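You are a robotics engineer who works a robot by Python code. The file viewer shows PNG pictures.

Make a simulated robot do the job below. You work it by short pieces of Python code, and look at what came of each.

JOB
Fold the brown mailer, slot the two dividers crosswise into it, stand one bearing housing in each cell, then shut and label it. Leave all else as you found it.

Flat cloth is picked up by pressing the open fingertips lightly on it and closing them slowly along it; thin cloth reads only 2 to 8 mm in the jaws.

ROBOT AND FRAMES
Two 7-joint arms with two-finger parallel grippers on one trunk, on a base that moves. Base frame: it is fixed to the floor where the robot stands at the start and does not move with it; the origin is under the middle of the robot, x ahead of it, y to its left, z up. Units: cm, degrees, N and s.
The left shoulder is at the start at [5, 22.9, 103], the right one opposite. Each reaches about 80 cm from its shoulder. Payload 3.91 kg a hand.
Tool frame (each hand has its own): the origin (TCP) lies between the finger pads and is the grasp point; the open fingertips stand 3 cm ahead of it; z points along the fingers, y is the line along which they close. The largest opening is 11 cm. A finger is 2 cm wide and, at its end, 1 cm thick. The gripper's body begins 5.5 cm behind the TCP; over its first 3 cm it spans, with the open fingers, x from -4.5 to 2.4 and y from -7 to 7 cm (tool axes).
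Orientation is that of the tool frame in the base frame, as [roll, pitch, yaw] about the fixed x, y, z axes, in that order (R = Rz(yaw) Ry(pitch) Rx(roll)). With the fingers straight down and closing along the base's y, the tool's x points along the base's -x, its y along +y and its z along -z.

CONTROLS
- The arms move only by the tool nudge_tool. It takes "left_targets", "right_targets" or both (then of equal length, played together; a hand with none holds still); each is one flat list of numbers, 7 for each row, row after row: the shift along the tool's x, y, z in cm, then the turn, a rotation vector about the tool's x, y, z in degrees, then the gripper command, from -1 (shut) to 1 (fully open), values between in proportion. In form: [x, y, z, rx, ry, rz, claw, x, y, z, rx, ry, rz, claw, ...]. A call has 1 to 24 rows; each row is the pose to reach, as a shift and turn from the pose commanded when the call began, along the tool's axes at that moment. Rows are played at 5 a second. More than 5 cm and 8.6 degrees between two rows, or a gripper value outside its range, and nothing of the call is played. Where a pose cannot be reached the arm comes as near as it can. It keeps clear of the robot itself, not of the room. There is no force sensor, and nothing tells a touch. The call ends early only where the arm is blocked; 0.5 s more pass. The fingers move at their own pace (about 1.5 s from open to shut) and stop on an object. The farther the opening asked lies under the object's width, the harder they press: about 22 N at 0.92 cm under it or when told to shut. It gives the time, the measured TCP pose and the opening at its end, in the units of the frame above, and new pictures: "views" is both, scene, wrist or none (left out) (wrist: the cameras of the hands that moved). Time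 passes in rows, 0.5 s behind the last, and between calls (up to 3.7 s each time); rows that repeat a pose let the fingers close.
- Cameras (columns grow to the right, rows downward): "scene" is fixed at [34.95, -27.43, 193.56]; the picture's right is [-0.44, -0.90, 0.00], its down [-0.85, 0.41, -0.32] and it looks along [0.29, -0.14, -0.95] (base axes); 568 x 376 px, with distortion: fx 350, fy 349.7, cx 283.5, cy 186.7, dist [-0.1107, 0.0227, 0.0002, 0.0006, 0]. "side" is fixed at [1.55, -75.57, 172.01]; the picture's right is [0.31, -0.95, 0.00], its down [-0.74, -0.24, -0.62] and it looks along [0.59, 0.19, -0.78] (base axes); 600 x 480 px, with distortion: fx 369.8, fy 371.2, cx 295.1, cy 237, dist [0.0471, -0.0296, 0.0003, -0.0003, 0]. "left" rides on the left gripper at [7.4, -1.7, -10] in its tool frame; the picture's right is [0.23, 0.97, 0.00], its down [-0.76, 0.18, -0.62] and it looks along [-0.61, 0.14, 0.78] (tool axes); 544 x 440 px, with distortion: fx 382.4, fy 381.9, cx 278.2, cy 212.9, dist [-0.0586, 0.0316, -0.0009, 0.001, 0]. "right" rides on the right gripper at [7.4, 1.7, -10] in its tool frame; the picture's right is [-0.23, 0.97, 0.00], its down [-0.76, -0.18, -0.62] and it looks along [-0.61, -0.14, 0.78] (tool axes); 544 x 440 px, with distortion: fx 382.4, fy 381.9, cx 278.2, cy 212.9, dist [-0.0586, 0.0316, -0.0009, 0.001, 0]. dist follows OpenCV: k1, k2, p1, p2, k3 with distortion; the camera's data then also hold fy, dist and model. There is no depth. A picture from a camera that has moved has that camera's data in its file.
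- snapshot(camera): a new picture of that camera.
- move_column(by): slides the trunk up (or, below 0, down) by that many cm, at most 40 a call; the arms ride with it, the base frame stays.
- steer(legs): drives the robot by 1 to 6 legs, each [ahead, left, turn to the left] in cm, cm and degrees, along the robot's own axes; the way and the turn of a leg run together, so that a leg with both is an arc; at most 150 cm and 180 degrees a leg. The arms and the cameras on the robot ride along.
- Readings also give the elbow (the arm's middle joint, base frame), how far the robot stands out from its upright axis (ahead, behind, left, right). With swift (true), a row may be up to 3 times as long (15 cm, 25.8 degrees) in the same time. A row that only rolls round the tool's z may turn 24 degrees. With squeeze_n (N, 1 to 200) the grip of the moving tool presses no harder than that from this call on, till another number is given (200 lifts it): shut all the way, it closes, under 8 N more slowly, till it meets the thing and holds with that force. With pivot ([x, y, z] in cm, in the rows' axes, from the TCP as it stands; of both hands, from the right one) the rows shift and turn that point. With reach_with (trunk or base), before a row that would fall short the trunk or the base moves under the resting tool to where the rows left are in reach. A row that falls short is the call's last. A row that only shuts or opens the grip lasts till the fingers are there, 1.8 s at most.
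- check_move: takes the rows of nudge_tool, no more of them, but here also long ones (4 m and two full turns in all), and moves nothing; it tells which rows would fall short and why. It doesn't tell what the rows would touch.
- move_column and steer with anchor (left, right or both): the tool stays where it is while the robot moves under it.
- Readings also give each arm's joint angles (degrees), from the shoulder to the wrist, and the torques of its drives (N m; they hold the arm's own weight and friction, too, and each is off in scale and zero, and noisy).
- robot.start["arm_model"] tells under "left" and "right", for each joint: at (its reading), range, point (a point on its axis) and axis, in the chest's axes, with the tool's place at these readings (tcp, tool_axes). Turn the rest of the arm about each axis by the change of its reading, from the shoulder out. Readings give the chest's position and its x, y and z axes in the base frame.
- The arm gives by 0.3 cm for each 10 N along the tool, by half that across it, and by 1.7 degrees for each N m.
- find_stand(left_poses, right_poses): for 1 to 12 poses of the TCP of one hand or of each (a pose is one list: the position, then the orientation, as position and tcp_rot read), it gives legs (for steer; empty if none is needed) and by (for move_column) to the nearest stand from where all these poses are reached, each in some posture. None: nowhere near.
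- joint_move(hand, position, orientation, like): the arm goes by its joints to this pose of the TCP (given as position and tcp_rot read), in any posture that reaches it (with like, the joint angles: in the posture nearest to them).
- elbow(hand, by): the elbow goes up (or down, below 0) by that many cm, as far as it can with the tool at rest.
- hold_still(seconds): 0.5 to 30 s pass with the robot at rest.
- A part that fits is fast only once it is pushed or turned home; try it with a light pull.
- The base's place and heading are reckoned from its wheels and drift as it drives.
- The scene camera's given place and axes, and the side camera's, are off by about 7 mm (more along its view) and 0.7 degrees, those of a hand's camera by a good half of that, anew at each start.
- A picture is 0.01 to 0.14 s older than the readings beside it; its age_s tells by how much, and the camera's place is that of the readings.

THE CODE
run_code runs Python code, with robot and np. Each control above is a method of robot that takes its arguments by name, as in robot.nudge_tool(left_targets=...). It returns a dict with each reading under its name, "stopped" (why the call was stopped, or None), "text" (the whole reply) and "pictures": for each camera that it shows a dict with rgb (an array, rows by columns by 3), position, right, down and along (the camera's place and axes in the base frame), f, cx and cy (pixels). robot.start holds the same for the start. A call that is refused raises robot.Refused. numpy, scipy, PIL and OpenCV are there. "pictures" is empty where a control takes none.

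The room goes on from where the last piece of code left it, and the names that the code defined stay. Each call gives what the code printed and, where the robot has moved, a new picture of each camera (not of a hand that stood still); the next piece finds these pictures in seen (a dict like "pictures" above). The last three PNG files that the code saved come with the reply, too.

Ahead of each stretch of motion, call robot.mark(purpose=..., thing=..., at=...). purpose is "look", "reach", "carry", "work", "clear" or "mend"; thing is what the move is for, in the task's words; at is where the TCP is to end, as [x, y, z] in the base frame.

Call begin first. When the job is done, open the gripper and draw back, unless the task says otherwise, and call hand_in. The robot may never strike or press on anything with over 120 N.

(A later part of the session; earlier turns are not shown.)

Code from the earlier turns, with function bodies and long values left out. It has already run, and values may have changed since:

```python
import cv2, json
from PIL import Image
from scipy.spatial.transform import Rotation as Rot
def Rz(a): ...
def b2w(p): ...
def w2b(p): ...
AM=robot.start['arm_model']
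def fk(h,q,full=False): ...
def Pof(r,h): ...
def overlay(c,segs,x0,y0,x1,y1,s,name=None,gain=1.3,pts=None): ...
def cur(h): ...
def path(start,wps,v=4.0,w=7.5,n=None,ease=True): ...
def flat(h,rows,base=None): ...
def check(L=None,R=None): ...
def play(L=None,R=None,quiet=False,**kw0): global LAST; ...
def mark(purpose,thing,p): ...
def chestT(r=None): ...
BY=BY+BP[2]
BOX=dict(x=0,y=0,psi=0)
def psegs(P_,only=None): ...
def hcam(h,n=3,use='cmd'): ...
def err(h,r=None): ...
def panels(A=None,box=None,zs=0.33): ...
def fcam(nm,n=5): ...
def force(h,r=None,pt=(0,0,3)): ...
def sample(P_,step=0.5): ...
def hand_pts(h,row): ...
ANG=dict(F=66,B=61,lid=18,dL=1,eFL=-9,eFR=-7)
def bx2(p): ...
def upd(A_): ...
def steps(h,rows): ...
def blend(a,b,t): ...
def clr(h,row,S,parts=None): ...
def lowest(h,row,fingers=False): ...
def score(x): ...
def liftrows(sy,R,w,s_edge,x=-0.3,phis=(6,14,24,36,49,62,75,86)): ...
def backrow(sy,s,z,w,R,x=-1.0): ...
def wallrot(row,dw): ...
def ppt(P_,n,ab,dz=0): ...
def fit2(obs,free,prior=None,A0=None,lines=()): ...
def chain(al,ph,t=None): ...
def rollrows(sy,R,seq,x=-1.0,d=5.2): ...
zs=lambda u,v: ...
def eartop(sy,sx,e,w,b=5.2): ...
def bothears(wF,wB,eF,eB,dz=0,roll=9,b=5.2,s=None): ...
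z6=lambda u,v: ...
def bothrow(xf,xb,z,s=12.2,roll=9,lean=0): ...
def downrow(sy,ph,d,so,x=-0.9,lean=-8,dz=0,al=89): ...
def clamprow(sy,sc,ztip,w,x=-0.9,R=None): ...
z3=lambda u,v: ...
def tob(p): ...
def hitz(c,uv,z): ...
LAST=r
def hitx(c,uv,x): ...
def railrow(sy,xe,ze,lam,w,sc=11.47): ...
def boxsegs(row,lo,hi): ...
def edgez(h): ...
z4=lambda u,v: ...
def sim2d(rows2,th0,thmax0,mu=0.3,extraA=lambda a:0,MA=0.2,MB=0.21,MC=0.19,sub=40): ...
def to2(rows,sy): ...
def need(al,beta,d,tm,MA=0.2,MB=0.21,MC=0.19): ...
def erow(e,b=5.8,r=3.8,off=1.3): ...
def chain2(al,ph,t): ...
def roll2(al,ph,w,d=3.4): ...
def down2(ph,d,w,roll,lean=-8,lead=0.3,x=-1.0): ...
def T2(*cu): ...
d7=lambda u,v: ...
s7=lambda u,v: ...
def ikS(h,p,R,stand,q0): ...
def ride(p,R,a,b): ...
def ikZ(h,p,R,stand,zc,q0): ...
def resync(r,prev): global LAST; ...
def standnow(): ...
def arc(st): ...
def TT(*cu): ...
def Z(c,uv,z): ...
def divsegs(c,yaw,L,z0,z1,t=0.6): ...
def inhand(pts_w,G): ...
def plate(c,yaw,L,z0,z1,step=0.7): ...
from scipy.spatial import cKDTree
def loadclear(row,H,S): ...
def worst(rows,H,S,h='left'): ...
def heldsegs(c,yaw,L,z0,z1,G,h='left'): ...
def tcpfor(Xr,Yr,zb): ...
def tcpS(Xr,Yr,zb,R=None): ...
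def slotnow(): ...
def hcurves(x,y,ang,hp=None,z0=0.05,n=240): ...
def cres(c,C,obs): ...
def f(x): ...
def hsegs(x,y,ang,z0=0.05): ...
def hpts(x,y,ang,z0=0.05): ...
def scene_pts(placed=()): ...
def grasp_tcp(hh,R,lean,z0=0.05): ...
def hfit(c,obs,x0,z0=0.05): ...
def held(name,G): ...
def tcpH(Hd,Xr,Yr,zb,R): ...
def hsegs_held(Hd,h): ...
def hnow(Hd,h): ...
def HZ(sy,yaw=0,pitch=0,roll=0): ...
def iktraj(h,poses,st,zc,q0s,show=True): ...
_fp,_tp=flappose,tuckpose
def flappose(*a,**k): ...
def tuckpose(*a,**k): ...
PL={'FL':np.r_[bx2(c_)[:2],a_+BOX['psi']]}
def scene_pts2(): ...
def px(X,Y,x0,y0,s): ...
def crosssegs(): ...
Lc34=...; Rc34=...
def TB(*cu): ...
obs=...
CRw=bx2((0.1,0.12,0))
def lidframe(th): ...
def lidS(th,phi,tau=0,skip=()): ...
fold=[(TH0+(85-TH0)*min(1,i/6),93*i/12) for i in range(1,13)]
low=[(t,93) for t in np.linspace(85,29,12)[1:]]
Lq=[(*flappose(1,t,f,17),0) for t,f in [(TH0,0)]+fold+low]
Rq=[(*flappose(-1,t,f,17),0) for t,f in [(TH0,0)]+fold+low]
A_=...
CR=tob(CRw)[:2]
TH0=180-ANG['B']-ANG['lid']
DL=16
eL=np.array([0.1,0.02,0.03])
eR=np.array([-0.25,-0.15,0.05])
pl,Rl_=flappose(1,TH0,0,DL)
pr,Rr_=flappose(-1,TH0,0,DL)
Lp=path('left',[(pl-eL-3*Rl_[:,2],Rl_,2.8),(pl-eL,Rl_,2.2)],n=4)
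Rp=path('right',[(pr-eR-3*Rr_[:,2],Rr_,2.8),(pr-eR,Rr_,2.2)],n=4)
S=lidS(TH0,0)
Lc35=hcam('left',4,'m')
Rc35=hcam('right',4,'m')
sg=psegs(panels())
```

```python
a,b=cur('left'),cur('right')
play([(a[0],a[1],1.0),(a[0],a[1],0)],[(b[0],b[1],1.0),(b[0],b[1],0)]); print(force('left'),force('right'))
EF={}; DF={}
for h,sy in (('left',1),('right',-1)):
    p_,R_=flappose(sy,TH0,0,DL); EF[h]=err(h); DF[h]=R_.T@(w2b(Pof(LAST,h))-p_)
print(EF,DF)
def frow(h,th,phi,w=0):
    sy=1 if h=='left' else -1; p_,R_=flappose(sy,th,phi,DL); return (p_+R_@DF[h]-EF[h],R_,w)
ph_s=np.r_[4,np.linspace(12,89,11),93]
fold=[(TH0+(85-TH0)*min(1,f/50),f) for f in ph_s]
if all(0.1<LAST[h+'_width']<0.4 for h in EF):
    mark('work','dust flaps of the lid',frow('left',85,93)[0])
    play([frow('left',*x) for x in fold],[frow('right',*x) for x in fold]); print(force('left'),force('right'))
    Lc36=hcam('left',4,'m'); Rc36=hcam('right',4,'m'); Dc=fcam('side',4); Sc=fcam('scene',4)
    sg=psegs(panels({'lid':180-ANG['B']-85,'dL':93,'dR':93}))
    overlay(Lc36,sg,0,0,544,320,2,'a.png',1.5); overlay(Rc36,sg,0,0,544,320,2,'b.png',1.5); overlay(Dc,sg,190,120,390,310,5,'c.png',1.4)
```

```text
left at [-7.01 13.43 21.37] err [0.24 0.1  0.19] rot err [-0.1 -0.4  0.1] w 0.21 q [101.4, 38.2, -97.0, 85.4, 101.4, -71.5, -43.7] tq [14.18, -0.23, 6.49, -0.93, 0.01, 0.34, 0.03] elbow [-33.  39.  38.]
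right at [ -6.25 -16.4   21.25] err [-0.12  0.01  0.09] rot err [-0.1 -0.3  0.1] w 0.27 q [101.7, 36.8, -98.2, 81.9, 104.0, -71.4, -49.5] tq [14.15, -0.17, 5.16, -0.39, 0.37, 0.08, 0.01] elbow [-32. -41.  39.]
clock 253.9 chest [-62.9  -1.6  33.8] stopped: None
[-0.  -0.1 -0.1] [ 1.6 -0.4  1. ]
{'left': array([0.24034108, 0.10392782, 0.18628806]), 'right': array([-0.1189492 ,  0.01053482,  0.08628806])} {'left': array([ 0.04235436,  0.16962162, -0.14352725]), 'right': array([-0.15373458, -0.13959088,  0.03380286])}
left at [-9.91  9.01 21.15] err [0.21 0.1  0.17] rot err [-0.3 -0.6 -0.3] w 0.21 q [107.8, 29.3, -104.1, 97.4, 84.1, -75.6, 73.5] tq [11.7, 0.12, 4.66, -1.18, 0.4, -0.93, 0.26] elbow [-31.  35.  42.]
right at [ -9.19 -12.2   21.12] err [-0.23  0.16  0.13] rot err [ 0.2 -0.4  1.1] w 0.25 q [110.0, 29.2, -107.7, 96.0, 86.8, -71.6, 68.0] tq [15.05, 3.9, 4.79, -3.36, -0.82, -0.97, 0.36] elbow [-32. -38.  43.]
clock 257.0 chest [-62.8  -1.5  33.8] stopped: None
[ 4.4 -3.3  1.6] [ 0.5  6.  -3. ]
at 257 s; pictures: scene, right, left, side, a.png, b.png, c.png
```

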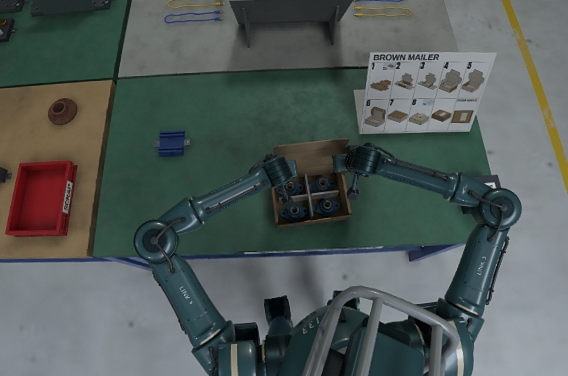

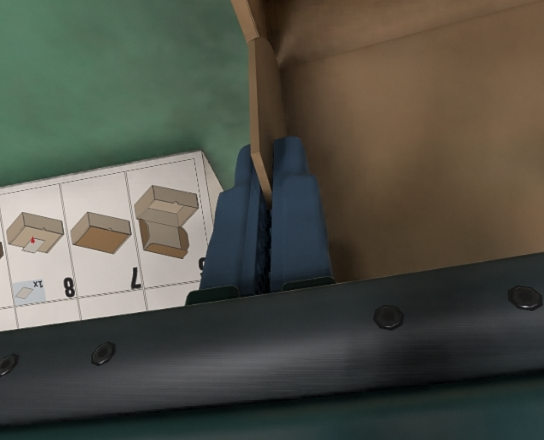

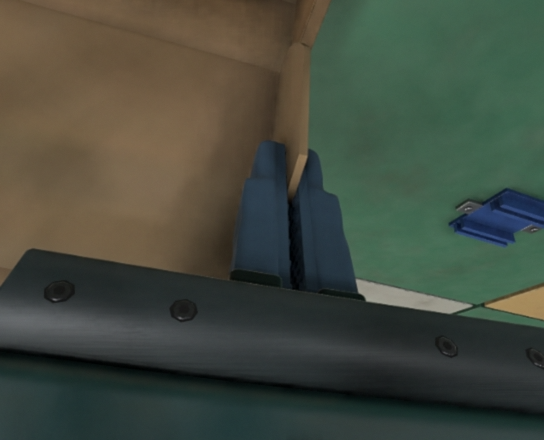

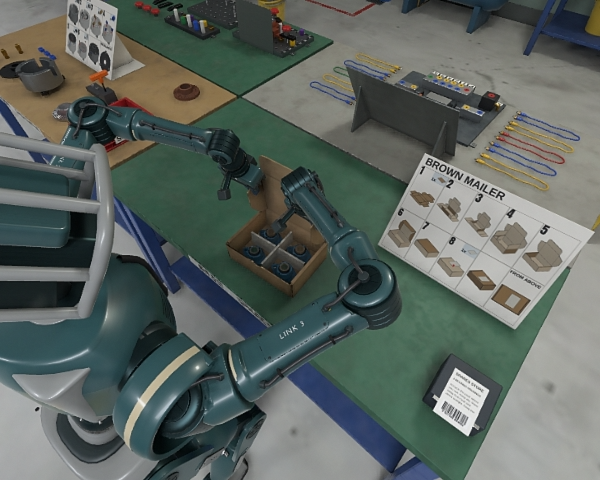

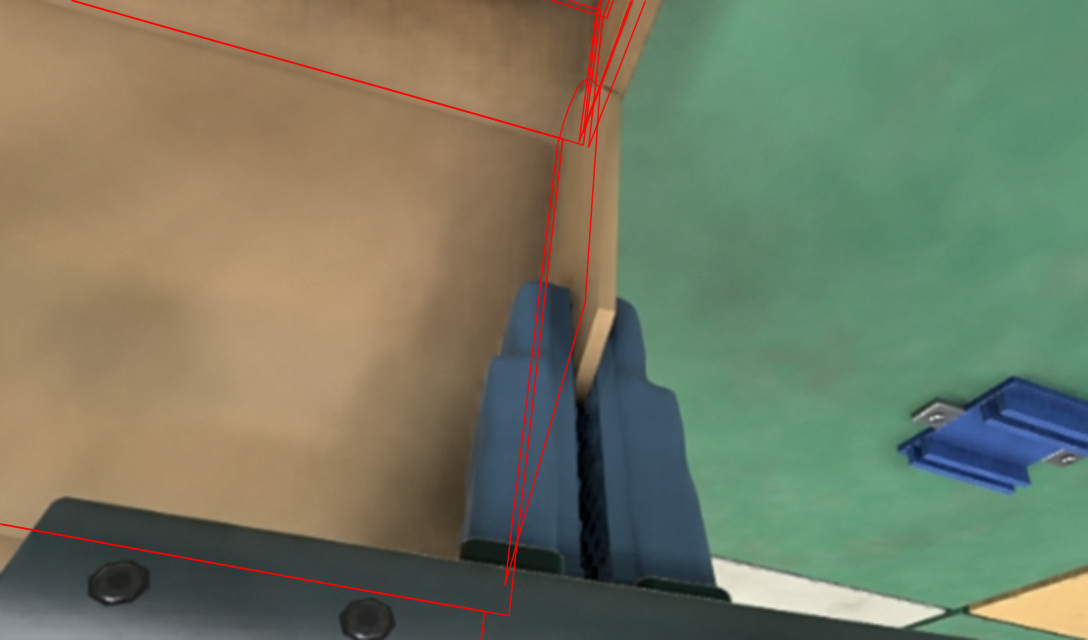

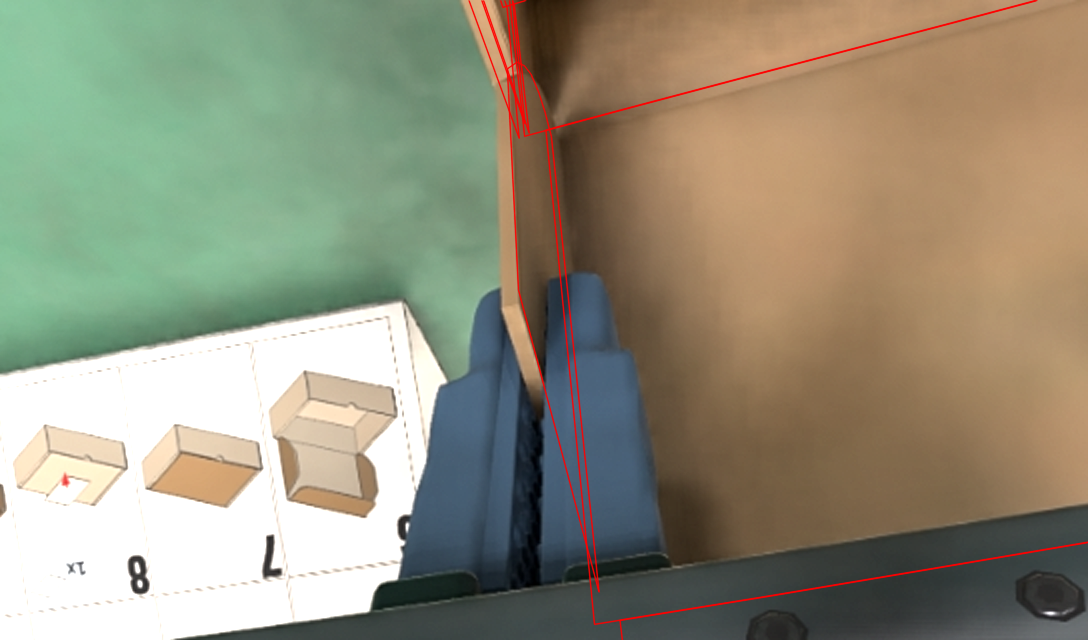

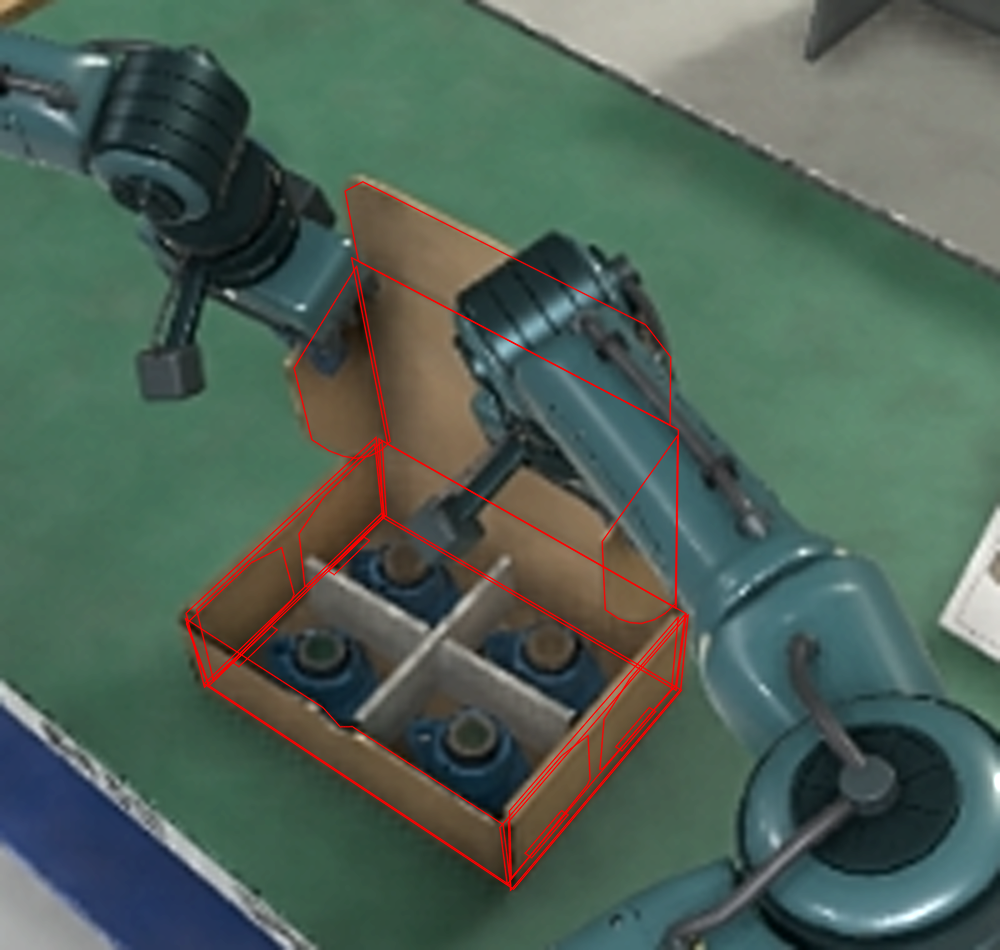

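```python
DF['left']=DF['left']*np.array([1,0,1])
ths=[83,79,74,69,64,60,58]
mark('work','lid',frow('left',29,94)[0])
play([frow('left',t,94) for t in ths],[frow('right',t,94) for t in ths]); print(force('left'),force('right'))
Lc37=hcam('left',4,'m'); Rc37=hcam('right',4,'m'); Dc=fcam('side',4); Sc=fcam('scene',4)
sg=psegs(panels({'lid':180-ANG['B']-58,'dL':94,'dR':94}))
a=np.hstack([Lc37['rgb'][0:260,200:400],Rc37['rgb'][0:260,160:360]]); Image.fromarray(np.clip(cv2.resize(a,None,fx=3,fy=3,interpolation=cv2.INTER_CUBIC)*1.7,0,255).astype(np.uint8)).save('a.png')
overlay(Dc,sg,190,120,390,310,5,'c.png',1.4);
```

```text
left at [-15.63   8.57  17.28] err [0.12 0.05 0.29] rot err [-0.1 -0.2  0.1] w 0.21 q [105.0, 31.2, -114.1, 125.4, 42.3, -79.5, 111.1] tq [10.27, 0.17, 4.28, -1.3, -0.4, -0.56, 0.21] elbow [-32.  36.  40.]
right at [-14.72 -12.44  17.16] err [-0.12 -0.01  0.05] rot err [0.2 0.1 0.9] w 0.24 q [107.4, 34.2, -117.3, 125.4, 41.2, -72.7, 107.7] tq [11.72, 2.0, 3.95, -1.61, -0.54, -1.34, 0.31] elbow [-32. -40.  41.]
clock 258.9 chest [-63.   -1.4  34. ] stopped: None
[-1.5 -1.9  2.5] [ 0.1  5.3 -1.3]
at 259 s; pictures: scene, right, left, side, a.png, c.png
```

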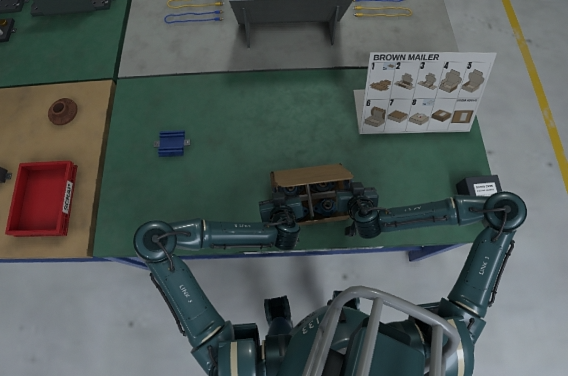

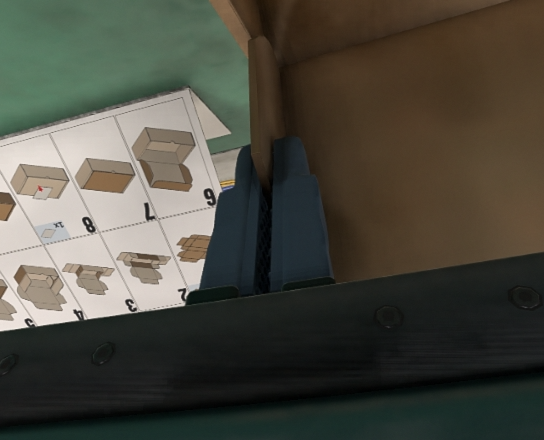

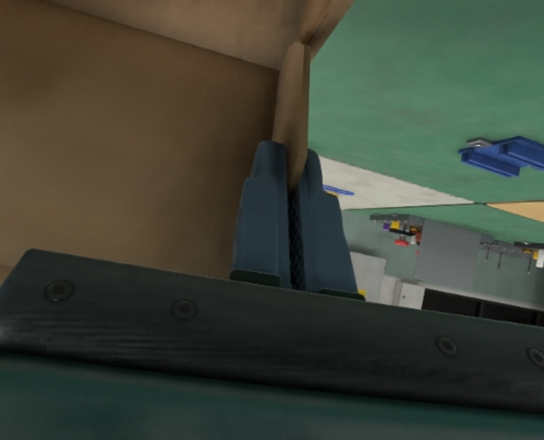

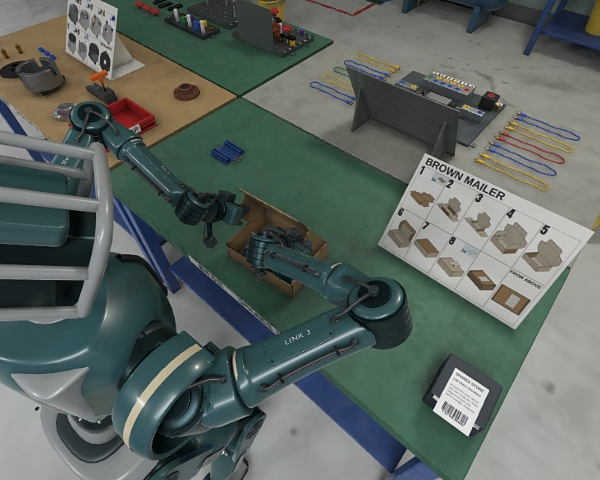

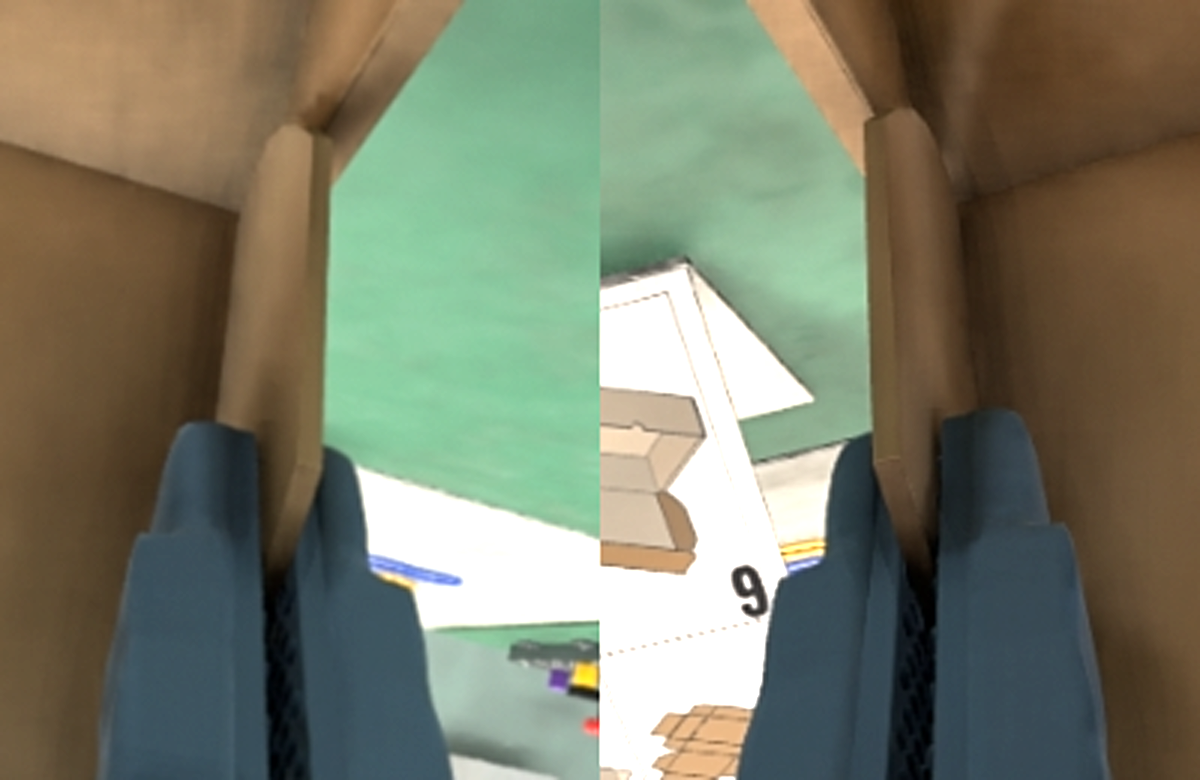

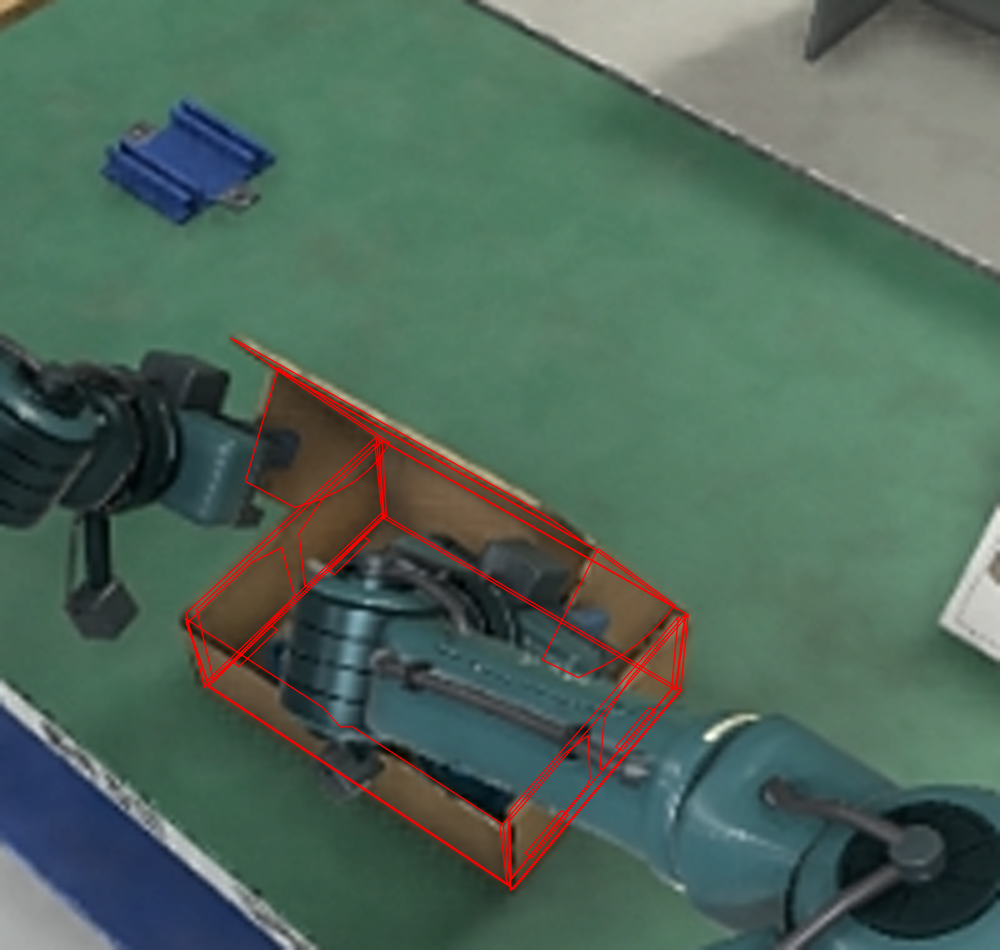

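```python
ths=[56,52,48,44,40,36,33,30.5,29]
Lq=[frow('left',t,93.5) for t in ths]; Rq=[frow('right',t,93.5) for t in ths]
t=robot.check_move(left_targets=flat('left',Lq),right_targets=flat('right',Rq))['text']; print(t)
if 'every row' in t:
    play(Lq,Rq); print(force('left'),force('right'))
    Lc38=hcam('left',4,'m'); Rc38=hcam('right',4,'m'); Dc=fcam('side',4); Sc=fcam('scene',4)
    sg=psegs(panels({'lid':180-ANG['B']-29,'dL':93.5,'dR':93.5}))
    overlay(Dc,sg,150,150,390,350,5,'c.png',1.4); overlay(Sc,sg,220,140,420,300,5,'b.png',1.5)
```

```text
every row is in reach
left at [-19.16   8.44  10.69] err [-0.07 -0.04  0.34] rot err [ 0.1 -0.8  0.2] w 0.21 q [85.5, 22.2, -130.0, 125.9, -6.6, -105.7, 129.1] tq [7.69, 0.14, 2.86, 1.17, 0.26, 0.08, 0.19] elbow [-29.  32.  31.]
right at [-18.19 -12.46  10.58] err [-0.22  0.09 -0.01] rot err [ 0.1 -0.4  0.9] w 0.24 q [83.8, 29.3, -128.4, 126.8, -13.2, -98.1, 124.6] tq [11.64, 3.19, 3.73, 1.02, -0.36, -1.26, 0.27] elbow [-31. -38.  30.]
clock 261.1 chest [-63.1  -1.4  34. ] stopped: None
[-1.  -0.5  6.1] [-0.5  4.  -0.6]
at 261 s; pictures: scene, right, left, side, c.png, b.png
```

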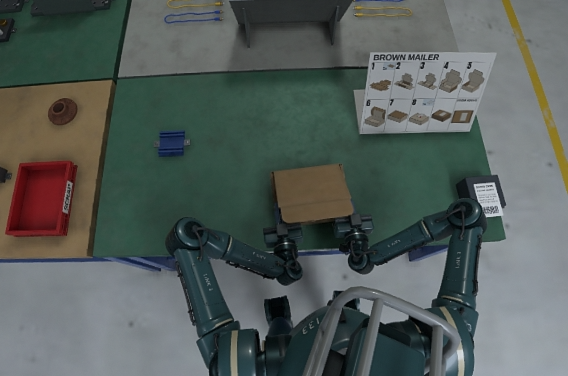

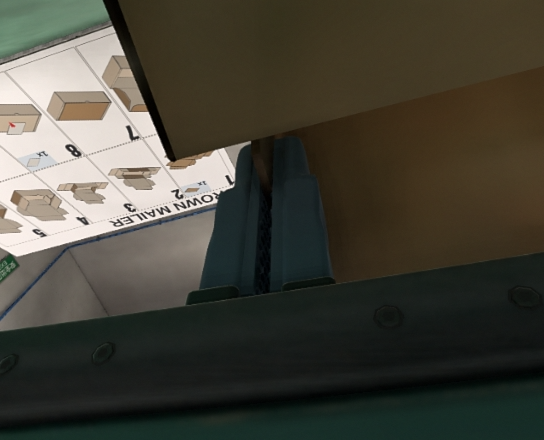

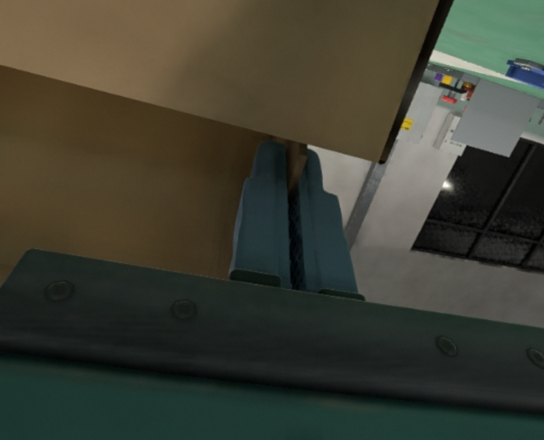

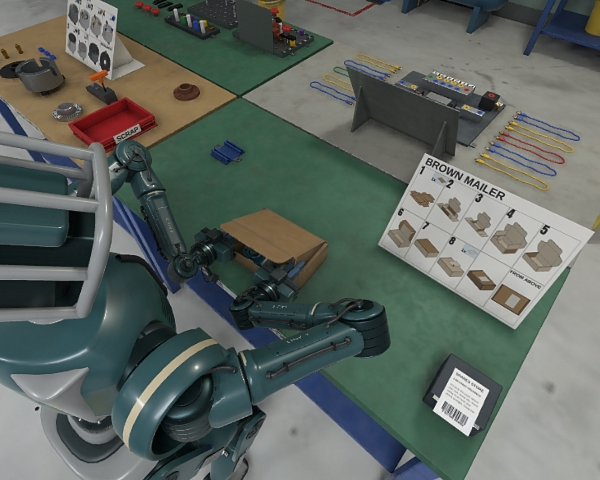

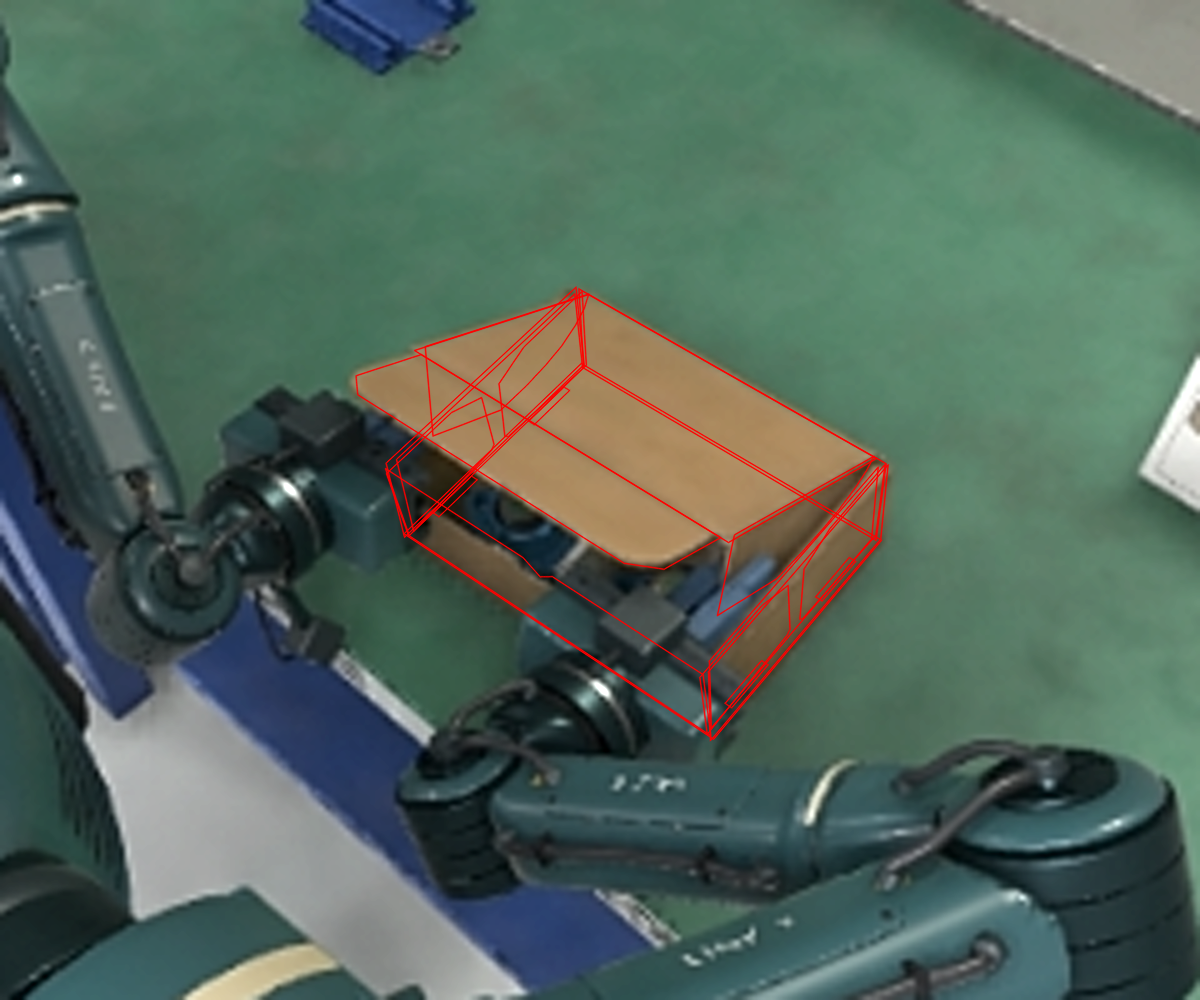

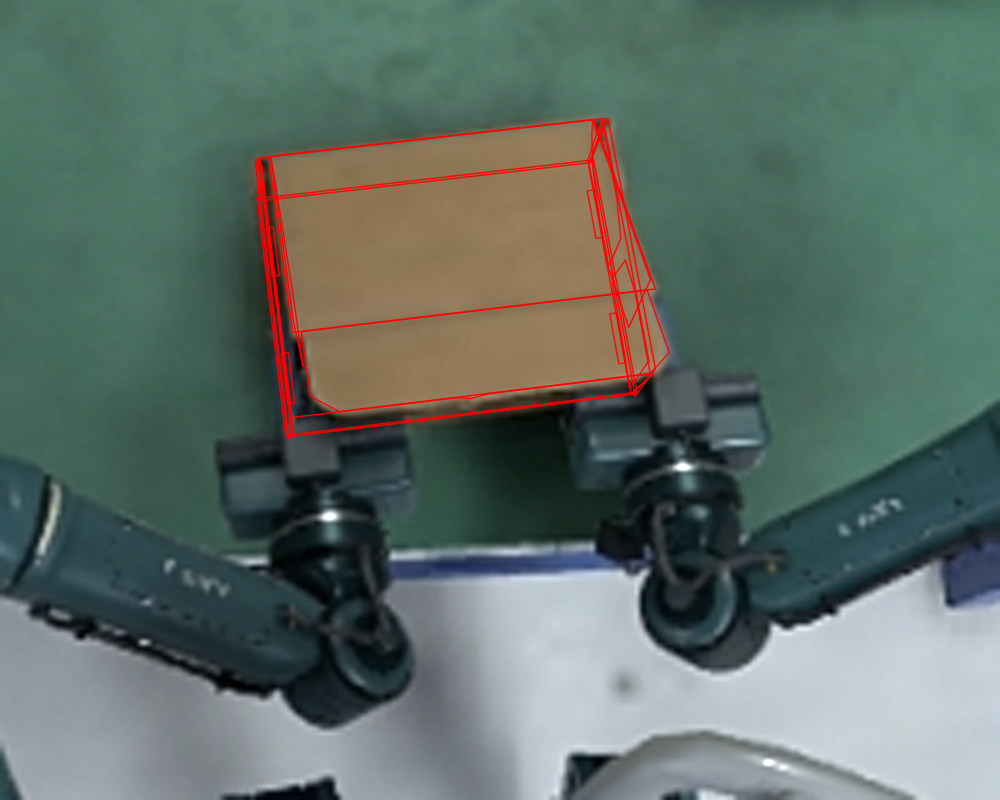

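```python
def localik(h,rows,q0=None,sub=4):
    m=AM[h]; lo,hi=np.array(m['range']).T; q=np.array(q0 if q0 is not None else LAST[h+'_joint angles'],float); c,A=chestT(); out=[]
    mid=(lo+hi)/2; rg=(hi-lo)/2
    for p_,R_,w_ in rows:
        pt=A.T@(b2w(p_)-c); Rt=A.T@Rz(BY)@R_
        for k in range(12):
            P_,Rr,pts,axs=fk(h,q,True); e_=np.r_[pt-P_,20*Rot.from_matrix(Rt@Rr.T).as_rotvec()]
            J=np.vstack([np.cross(axs,P_-pts).T,20*axs.T]); Ji=J.T@np.linalg.inv(J@J.T+2*np.eye(6))
            dq=Ji@e_+(np.eye(7)-Ji@J)@(-((q-mid)/rg)**11*0.08); dq*=min(1,0.3/np.abs(dq).max())
            q=np.clip(q+np.degrees(dq),lo,hi)
        P_,Rr,pts,axs=fk(h,q,True); out.append((q.copy(),np.linalg.norm(pt-P_),w2b(A@pts[3]+c)))
    return out
def tk(var,th,tau,tilt,b=2.9,over=1.7):
    return (_tp if var=='A' else tuckpose)(th,tau,b=b,over=over,tilt=tilt)
p,R,w=cur('right'); S=lidS(29,93.5)
def route(var,tilt):
    pt,Rt=tk(var,29,0,tilt); out1=p-4.6*R[:,2]
    return path((p,R,1.7),[(out1,R,1.7),(out1+[-1.5,-6,1.2],blend(R,Rt,0.12),2.2),(pt-7.5*Rt[:,2]+[-1.5,0,-1],blend(R,Rt,0.75),3),(pt-4*Rt[:,2],Rt,3),(pt,Rt,2.4)],v=4,w=8)
for var,tilt in (('A',0),('A',10),('B',12)):
    Rp=route(var,tilt); fo=[(*tk(var,29,t,tilt),0) for t in (25,50,75,97)]+[(*tk(var,22,97,tilt),0),(*tk(var,16,93,tilt),0)]
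    print(var,tilt,len(Rp),round(np.degrees(Rot.from_matrix(Rp[-1][1]@R.T).magnitude())))
    dense=Rp+[(*tk(var,29,t,tilt),0) for t in np.linspace(8,97,12)]+fo[-2:]
    o=localik('right',dense)
    for i in list(range(0,len(o),3))+[len(o)-1]: print('   ',o[i][0].round(0),round(o[i][1],1),o[i][2].round(0))
    idx=[int(round(i)) for i in np.linspace(1,len(Rp)-1,min(18,len(Rp)-1))]
    print(robot.check_move(right_targets=flat('right',[Rp[i] for i in idx]+fo))['text'])
```

```text
A 0 18 114
    [  79.   31. -124.  130.  -15. -101.  120.] 0.0 [-31. -39.  28.]
    [  73.   58. -127.  139.  -47.  -81.  109.] 0.0 [-42. -50.  28.]
    [  68.   73. -120.  132.  -76.  -53.  116.] 0.0 [-49. -53.  29.]
    [  69.   77. -114.  121. -113.  -43.  143.] 0.0 [-50. -54.  30.]
    [  83.   72. -123.  108. -143.  -51.  163.] 0.0 [-47. -53.  32.]
    [  99.   57. -138.   97. -151.  -62.  163.] 0.0 [-40. -50.  36.]
    [  98.   51. -136.   99. -149.  -58.  152.] 0.0 [-38. -48.  36.]
    [  94.   52. -132.   98. -151.  -57.  128.] 0.0 [-38. -48.  34.]
    [  91.   51. -131.   96. -152.  -58.  103.] 0.0 [-37. -48.  33.]
    [  90.   50. -131.   93. -151.  -59.   78.] 0.0 [-37. -47.  33.]
    [  86.   47. -131.   89. -151.  -61.   53.] 0.0 [-36. -46.  31.]
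    [  84.   47. -131.   88. -150.  -61.   49.] 0.0 [-36. -46.  30.]
every row is in reach
A 10 19 119
    [  79.   31. -124.  130.  -15. -101.  120.] 0.0 [-31. -39.  28.]
    [  72.   58. -127.  139.  -48.  -82.  110.] 0.0 [-41. -50.  27.]
    [  66.   71. -120.  130.  -78.  -56.  121.] 0.0 [-48. -53.  28.]
    [  67.   72. -115.  116. -114.  -49.  147.] 0.0 [-48. -53.  29.]
    [  80.   66. -124.  101. -138.  -60.  163.] 0.0 [-44. -52.  30.]
    [  92.   54. -136.   89. -147.  -74.  164.] 0.0 [-39. -48.  33.]
    [  96.   44. -138.   89. -148.  -72.  160.] 0.0 [-35. -45.  35.]
    [  95.   45. -135.   89. -153.  -69.  139.] 0.0 [-35. -45.  35.]
    [  96.   45. -136.   90. -156.  -66.  116.] 0.0 [-35. -45.  35.]
    [  98.   45. -137.   91. -156.  -62.   93.] 0.0 [-35. -45.  36.]
    [  98.   46. -137.   92. -156.  -57.   68.] 0.0 [-35. -46.  36.]
    [  93.   46. -137.   91. -154.  -55.   54.] 0.0 [-35. -46.  34.]
every row is in reach
B 12 21 136
    [  79.   31. -124.  130.  -15. -101.  120.] 0.0 [-31. -39.  28.]
    [  78.   61. -119.  144.  -17.  -74.  117.] 1.0 [-42. -51.  30.]
    [  84.   77. -112.  142.    9.  -38.  111.] 0.0 [-49. -54.  32.]
    [ 100.   79. -123.  129.   83.  -14.   55.] 0.0 [-50. -54.  34.]
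    [ 78.  75. -98. 112. 148. -34.   3.] 0.0 [-48. -54.  32.]
    [ 54.  66. -71.  96. 156. -59.   6.] 0.0 [-46. -52.  26.]
    [ 37.  48. -45.  83. 151. -79.  23.] 0.0 [-44. -46.  17.]
    [ 30.  37. -32.  87. 139. -80.  26.] 0.0 [-44. -42.  13.]
    [ 27.  33. -25.  87. 129. -84.   7.] 0.0 [-44. -41.  12.]
    [ 26.  32. -22.  89. 121. -85. -14.] 0.0 [-45. -40.  11.]
    [ 25.  31. -19.  90. 115. -84. -35.] 0.0 [-45. -40.  10.]
    [ 21.  30. -17.  92. 110. -82. -58.] 0.0 [-47. -39.   9.]
    [ 19.  30. -17.  92. 110. -81. -62.] 0.0 [-47. -39.   9.]
right hand would fall short: row 3, 4, 5, 6, 7 (row 3: joint 4 at its end (1 is at the shoulder); short by 2.0 cm and 6.0 degrees; another posture of the arm reaches the last pose; with reach_with the robot looks for a place from which the rows are in reach)
at 261 s; pictures: scene, side
```

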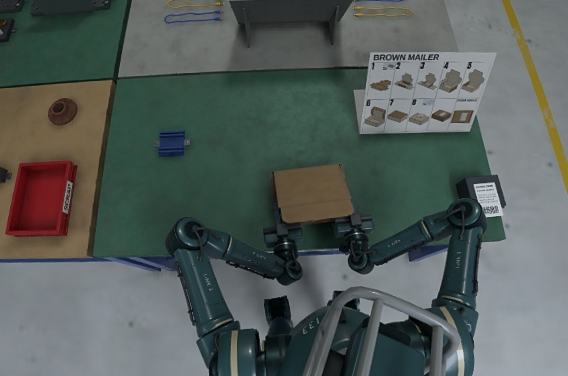

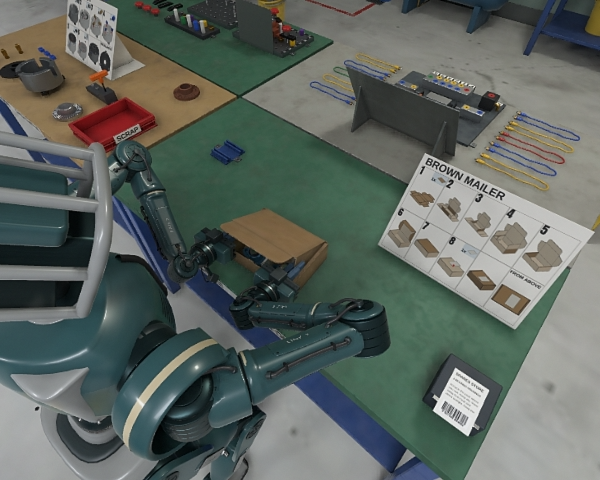

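```python
def tk(th,tau,b=2.9,over=1.7): return _tp(th,tau,b=b,over=over,tilt=0)
pt,Rt=tk(29,0); out1=p-4.3*R[:,2]+[0,-0.1,0]
Rp=path((p,R,1.7),[(out1,R,1.7),(out1+[-1.0,-5.5,1.0],blend(R,Rt,0.15),2.2),(pt-7.0*Rt[:,2]+[-1.3,0,-1],blend(R,Rt,0.75),3),(pt-4.2*Rt[:,2],Rt,3)],v=3.6,w=8)
S=lidS(29,90); LH=cKDTree(hand_pts('left',cur('left')))
o=localik('right',Rp)
for a,oo in zip(Rp,o):
    c=clr('right',a,S); k=min(c,key=c.get); print(a[0].round(1),k,round(c[k],1),'low',round(lowest('right',a),1),'left',round(LH.query(hand_pts('right',a))[0].min(),1),oo[0].round(0))
check(None,Rp)
for th,ta in [(29,0),(29,50),(29,97),(22,97),(16,93)]:
    a=(*tk(th,ta),0.28); c=clr('right',a,lidS(th,88,ta,skip=('tuck',))); k=min(c,key=c.get); P_=panels({'lid':180-ANG['B']-th,'tuck':ta})
    print(th,ta,a[0].round(1),k,round(c[k],2),'low',round(lowest('right',a),1),'tuck tip',tob(P_['tuck'][2]).round(2))
```

```text
[-19.7 -12.6  10.9] ('f+', 'dR') 0.7 low 2.6 left 6.5 [  80.   31. -124.  129.  -15. -100.  120.]
[-22.4 -12.9  11.7] ('f+', 'dR') 1.4 low 3.2 left 7.1 [  75.   34. -123.  134.  -22. -103.  115.]
[-23.  -15.8  12.2] ('f+', 'dR') 2.5 low 2.9 left 10.8 [  75.   45. -126.  137.  -35.  -94.  111.]
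[-23.2 -18.2  12.6] ('f+', 'dR') 4.1 low 2.5 left 14.0 [  73.   56. -127.  137.  -46.  -81.  109.]
[-23.1 -18.7  13. ] ('f+', 'tuck') 4.4 low 2.2 left 15.3 [  71.   62. -125.  136.  -56.  -71.  109.]
[-23.  -19.2  13.4] ('f+', 'tuck') 4.4 low 1.9 left 16.5 [  69.   67. -123.  134.  -65.  -62.  111.]
[-22.9 -19.6  13.7] ('f+', 'tuck') 4.5 low 1.6 left 17.5 [  68.   71. -120.  131.  -75.  -54.  116.]
[-22.7 -19.9  14.1] ('f+', 'tuck') 4.5 low 1.6 left 17.6 [  68.   73. -118.  128.  -86.  -48.  123.]
[-22.5 -20.2  14.4] ('f+', 'tuck') 4.6 low 1.6 left 17.7 [  68.   75. -116.  124.  -99.  -44.  132.]
[-22.3 -20.3  14.8] ('f+', 'tuck') 4.7 low 1.9 left 17.8 [  69.   75. -115.  120. -112.  -43.  142.]
[-22.1 -20.5  15.1] ('f+', 'tuck') 4.8 low 2.4 left 17.9 [  72.   75. -116.  116. -125.  -43.  151.]
[-21.8 -20.5  15.4] ('f+', 'tuck') 4.9 low 3.0 left 18.1 [  77.   74. -119.  112. -135.  -46.  158.]
[-21.6 -20.5  15.7] ('f+', 'tuck') 5.0 low 3.9 left 18.2 [  84.   71. -124.  108. -142.  -50.  162.]
[-21.3 -20.2  16. ] ('f+', 'tuck') 4.7 low 4.9 left 17.9 [  90.   68. -129.  105. -146.  -54.  164.]
[-20.9 -19.3  16.3] ('f+', 'tuck') 4.0 low 6.1 left 17.4 [  95.   63. -134.  101. -149.  -58.  164.]
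[-20.6 -18.3  16.5] ('f+', 'tuck') 3.2 low 7.4 left 16.6 [  99.   58. -138.   98. -151.  -62.  163.]
[-20.4 -17.8  16.7] ('f+', 'tuck') 2.8 low 8.1 left 16.2 [ 101.   55. -140.   96. -152.  -64.  162.]
17 rows: every row is in reach
29 0 [-20.5 -13.6  16.7] ('f+', 'lid') 1.9 low 8.1 tuck tip [-11.24  -8.8   18.31]
29 50 [-20.7 -13.6  14.2] ('f+', 'dR') 1.59 low 6.8 tuck tip [-11.52  -8.8   12.78]
29 97 [-19.  -13.5  12.6] ('f+', 'dR') 0.06 low 7.1 tuck tip [-7.79 -8.8   9.13]
22 97 [-19.6 -13.5  10.7] ('f+', 'dR') 0.06 low 5.5 tuck tip [-7.87 -8.8   7.1 ]
16 93 [-20.  -13.6   9. ] ('f+', 'iR') 0.18 low 3.9 tuck tip [-8.2  -8.8   5.45]
at 261 s; pictures: scene, side
```

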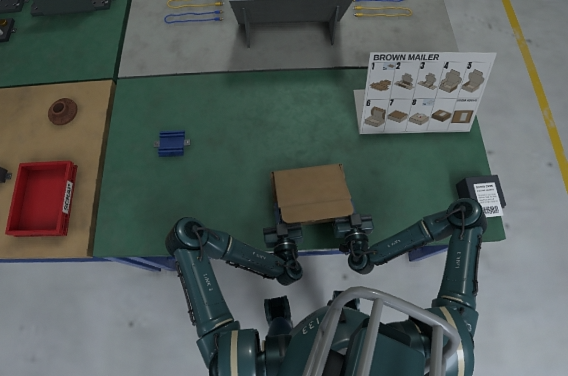

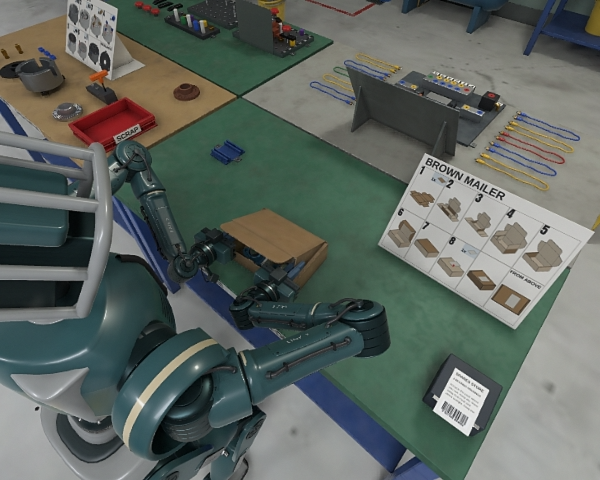

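```python
def tk(th,tau,b=3.05,over=1.6): return _tp(th,tau,b=b,over=over,tilt=0)
pt,Rt=tk(29.5,0)
Rp=path((p,R,1.7),[(out1,R,1.7),(out1+[-1.0,-5.5,1.8],blend(R,Rt,0.15),2.2),(pt-7.0*Rt[:,2]+[-1.3,0,0],blend(R,Rt,0.75),3),(pt-4.2*Rt[:,2],Rt,3)],v=3.6,w=8)
print(min(min(clr('right',a,S).values()) for a in Rp[1:]),min(lowest('right',a) for a in Rp))
t=robot.check_move(right_targets=flat('right',Rp))['text']; print(t)
if 'every row' in t:
    mark('clear','right dust flap of the lid',out1); play(None,[(p,R,1.7)],quiet=True); print(LAST['right_width'],force('left'))
    mark('reach','tuck flap of the lid',Rp[-1][0]); play(None,Rp); print(force('left'))
    Rc39=hcam('right',4,'m'); Lc39=hcam('left',4,'m'); Dc=fcam('side',4); Sc=fcam('scene',4)
    sg=psegs(panels({'lid':180-ANG['B']-29.5,'dL':93.5,'dR':88}))
    overlay(Rc39,sg,0,0,544,320,2,'a.png',1.5); overlay(Dc,sg,170,170,410,350,5,'c.png',1.4)
```

```text
1.447257884046217 2.5592551165699575
every row is in reach
1.75 [-0.2 -0.4  4.2]
left at [-19.02   8.48  10.6 ] err [0.07 0.01 0.25] rot err [ 0.2 -1.   0.3] w 0.26 q [84.9, 21.9, -130.5, 125.3, -7.2, -105.9, 129.4] tq [8.5, -0.02, 2.96, 1.57, 0.01, -0.01, 0.18] elbow [-29.  31.  30.]
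right at [-20.64 -18.07  16.85] err [-0.22 -0.21 -0.02] rot err [ 0.2 -0.2  0.4] w 3.04 q [94.0, 58.7, -129.3, 96.0, -159.1, -62.3, 167.8] tq [10.3, 0.23, 5.23, -0.1, 0.67, -0.75, -0.03] elbow [-40. -50.  34.]
clock 266.2 chest [-63.1  -1.5  34.3] stopped: None
[ 0.  -0.2  4.8]
at 266 s; pictures: scene, right, side, a.png, c.png
```

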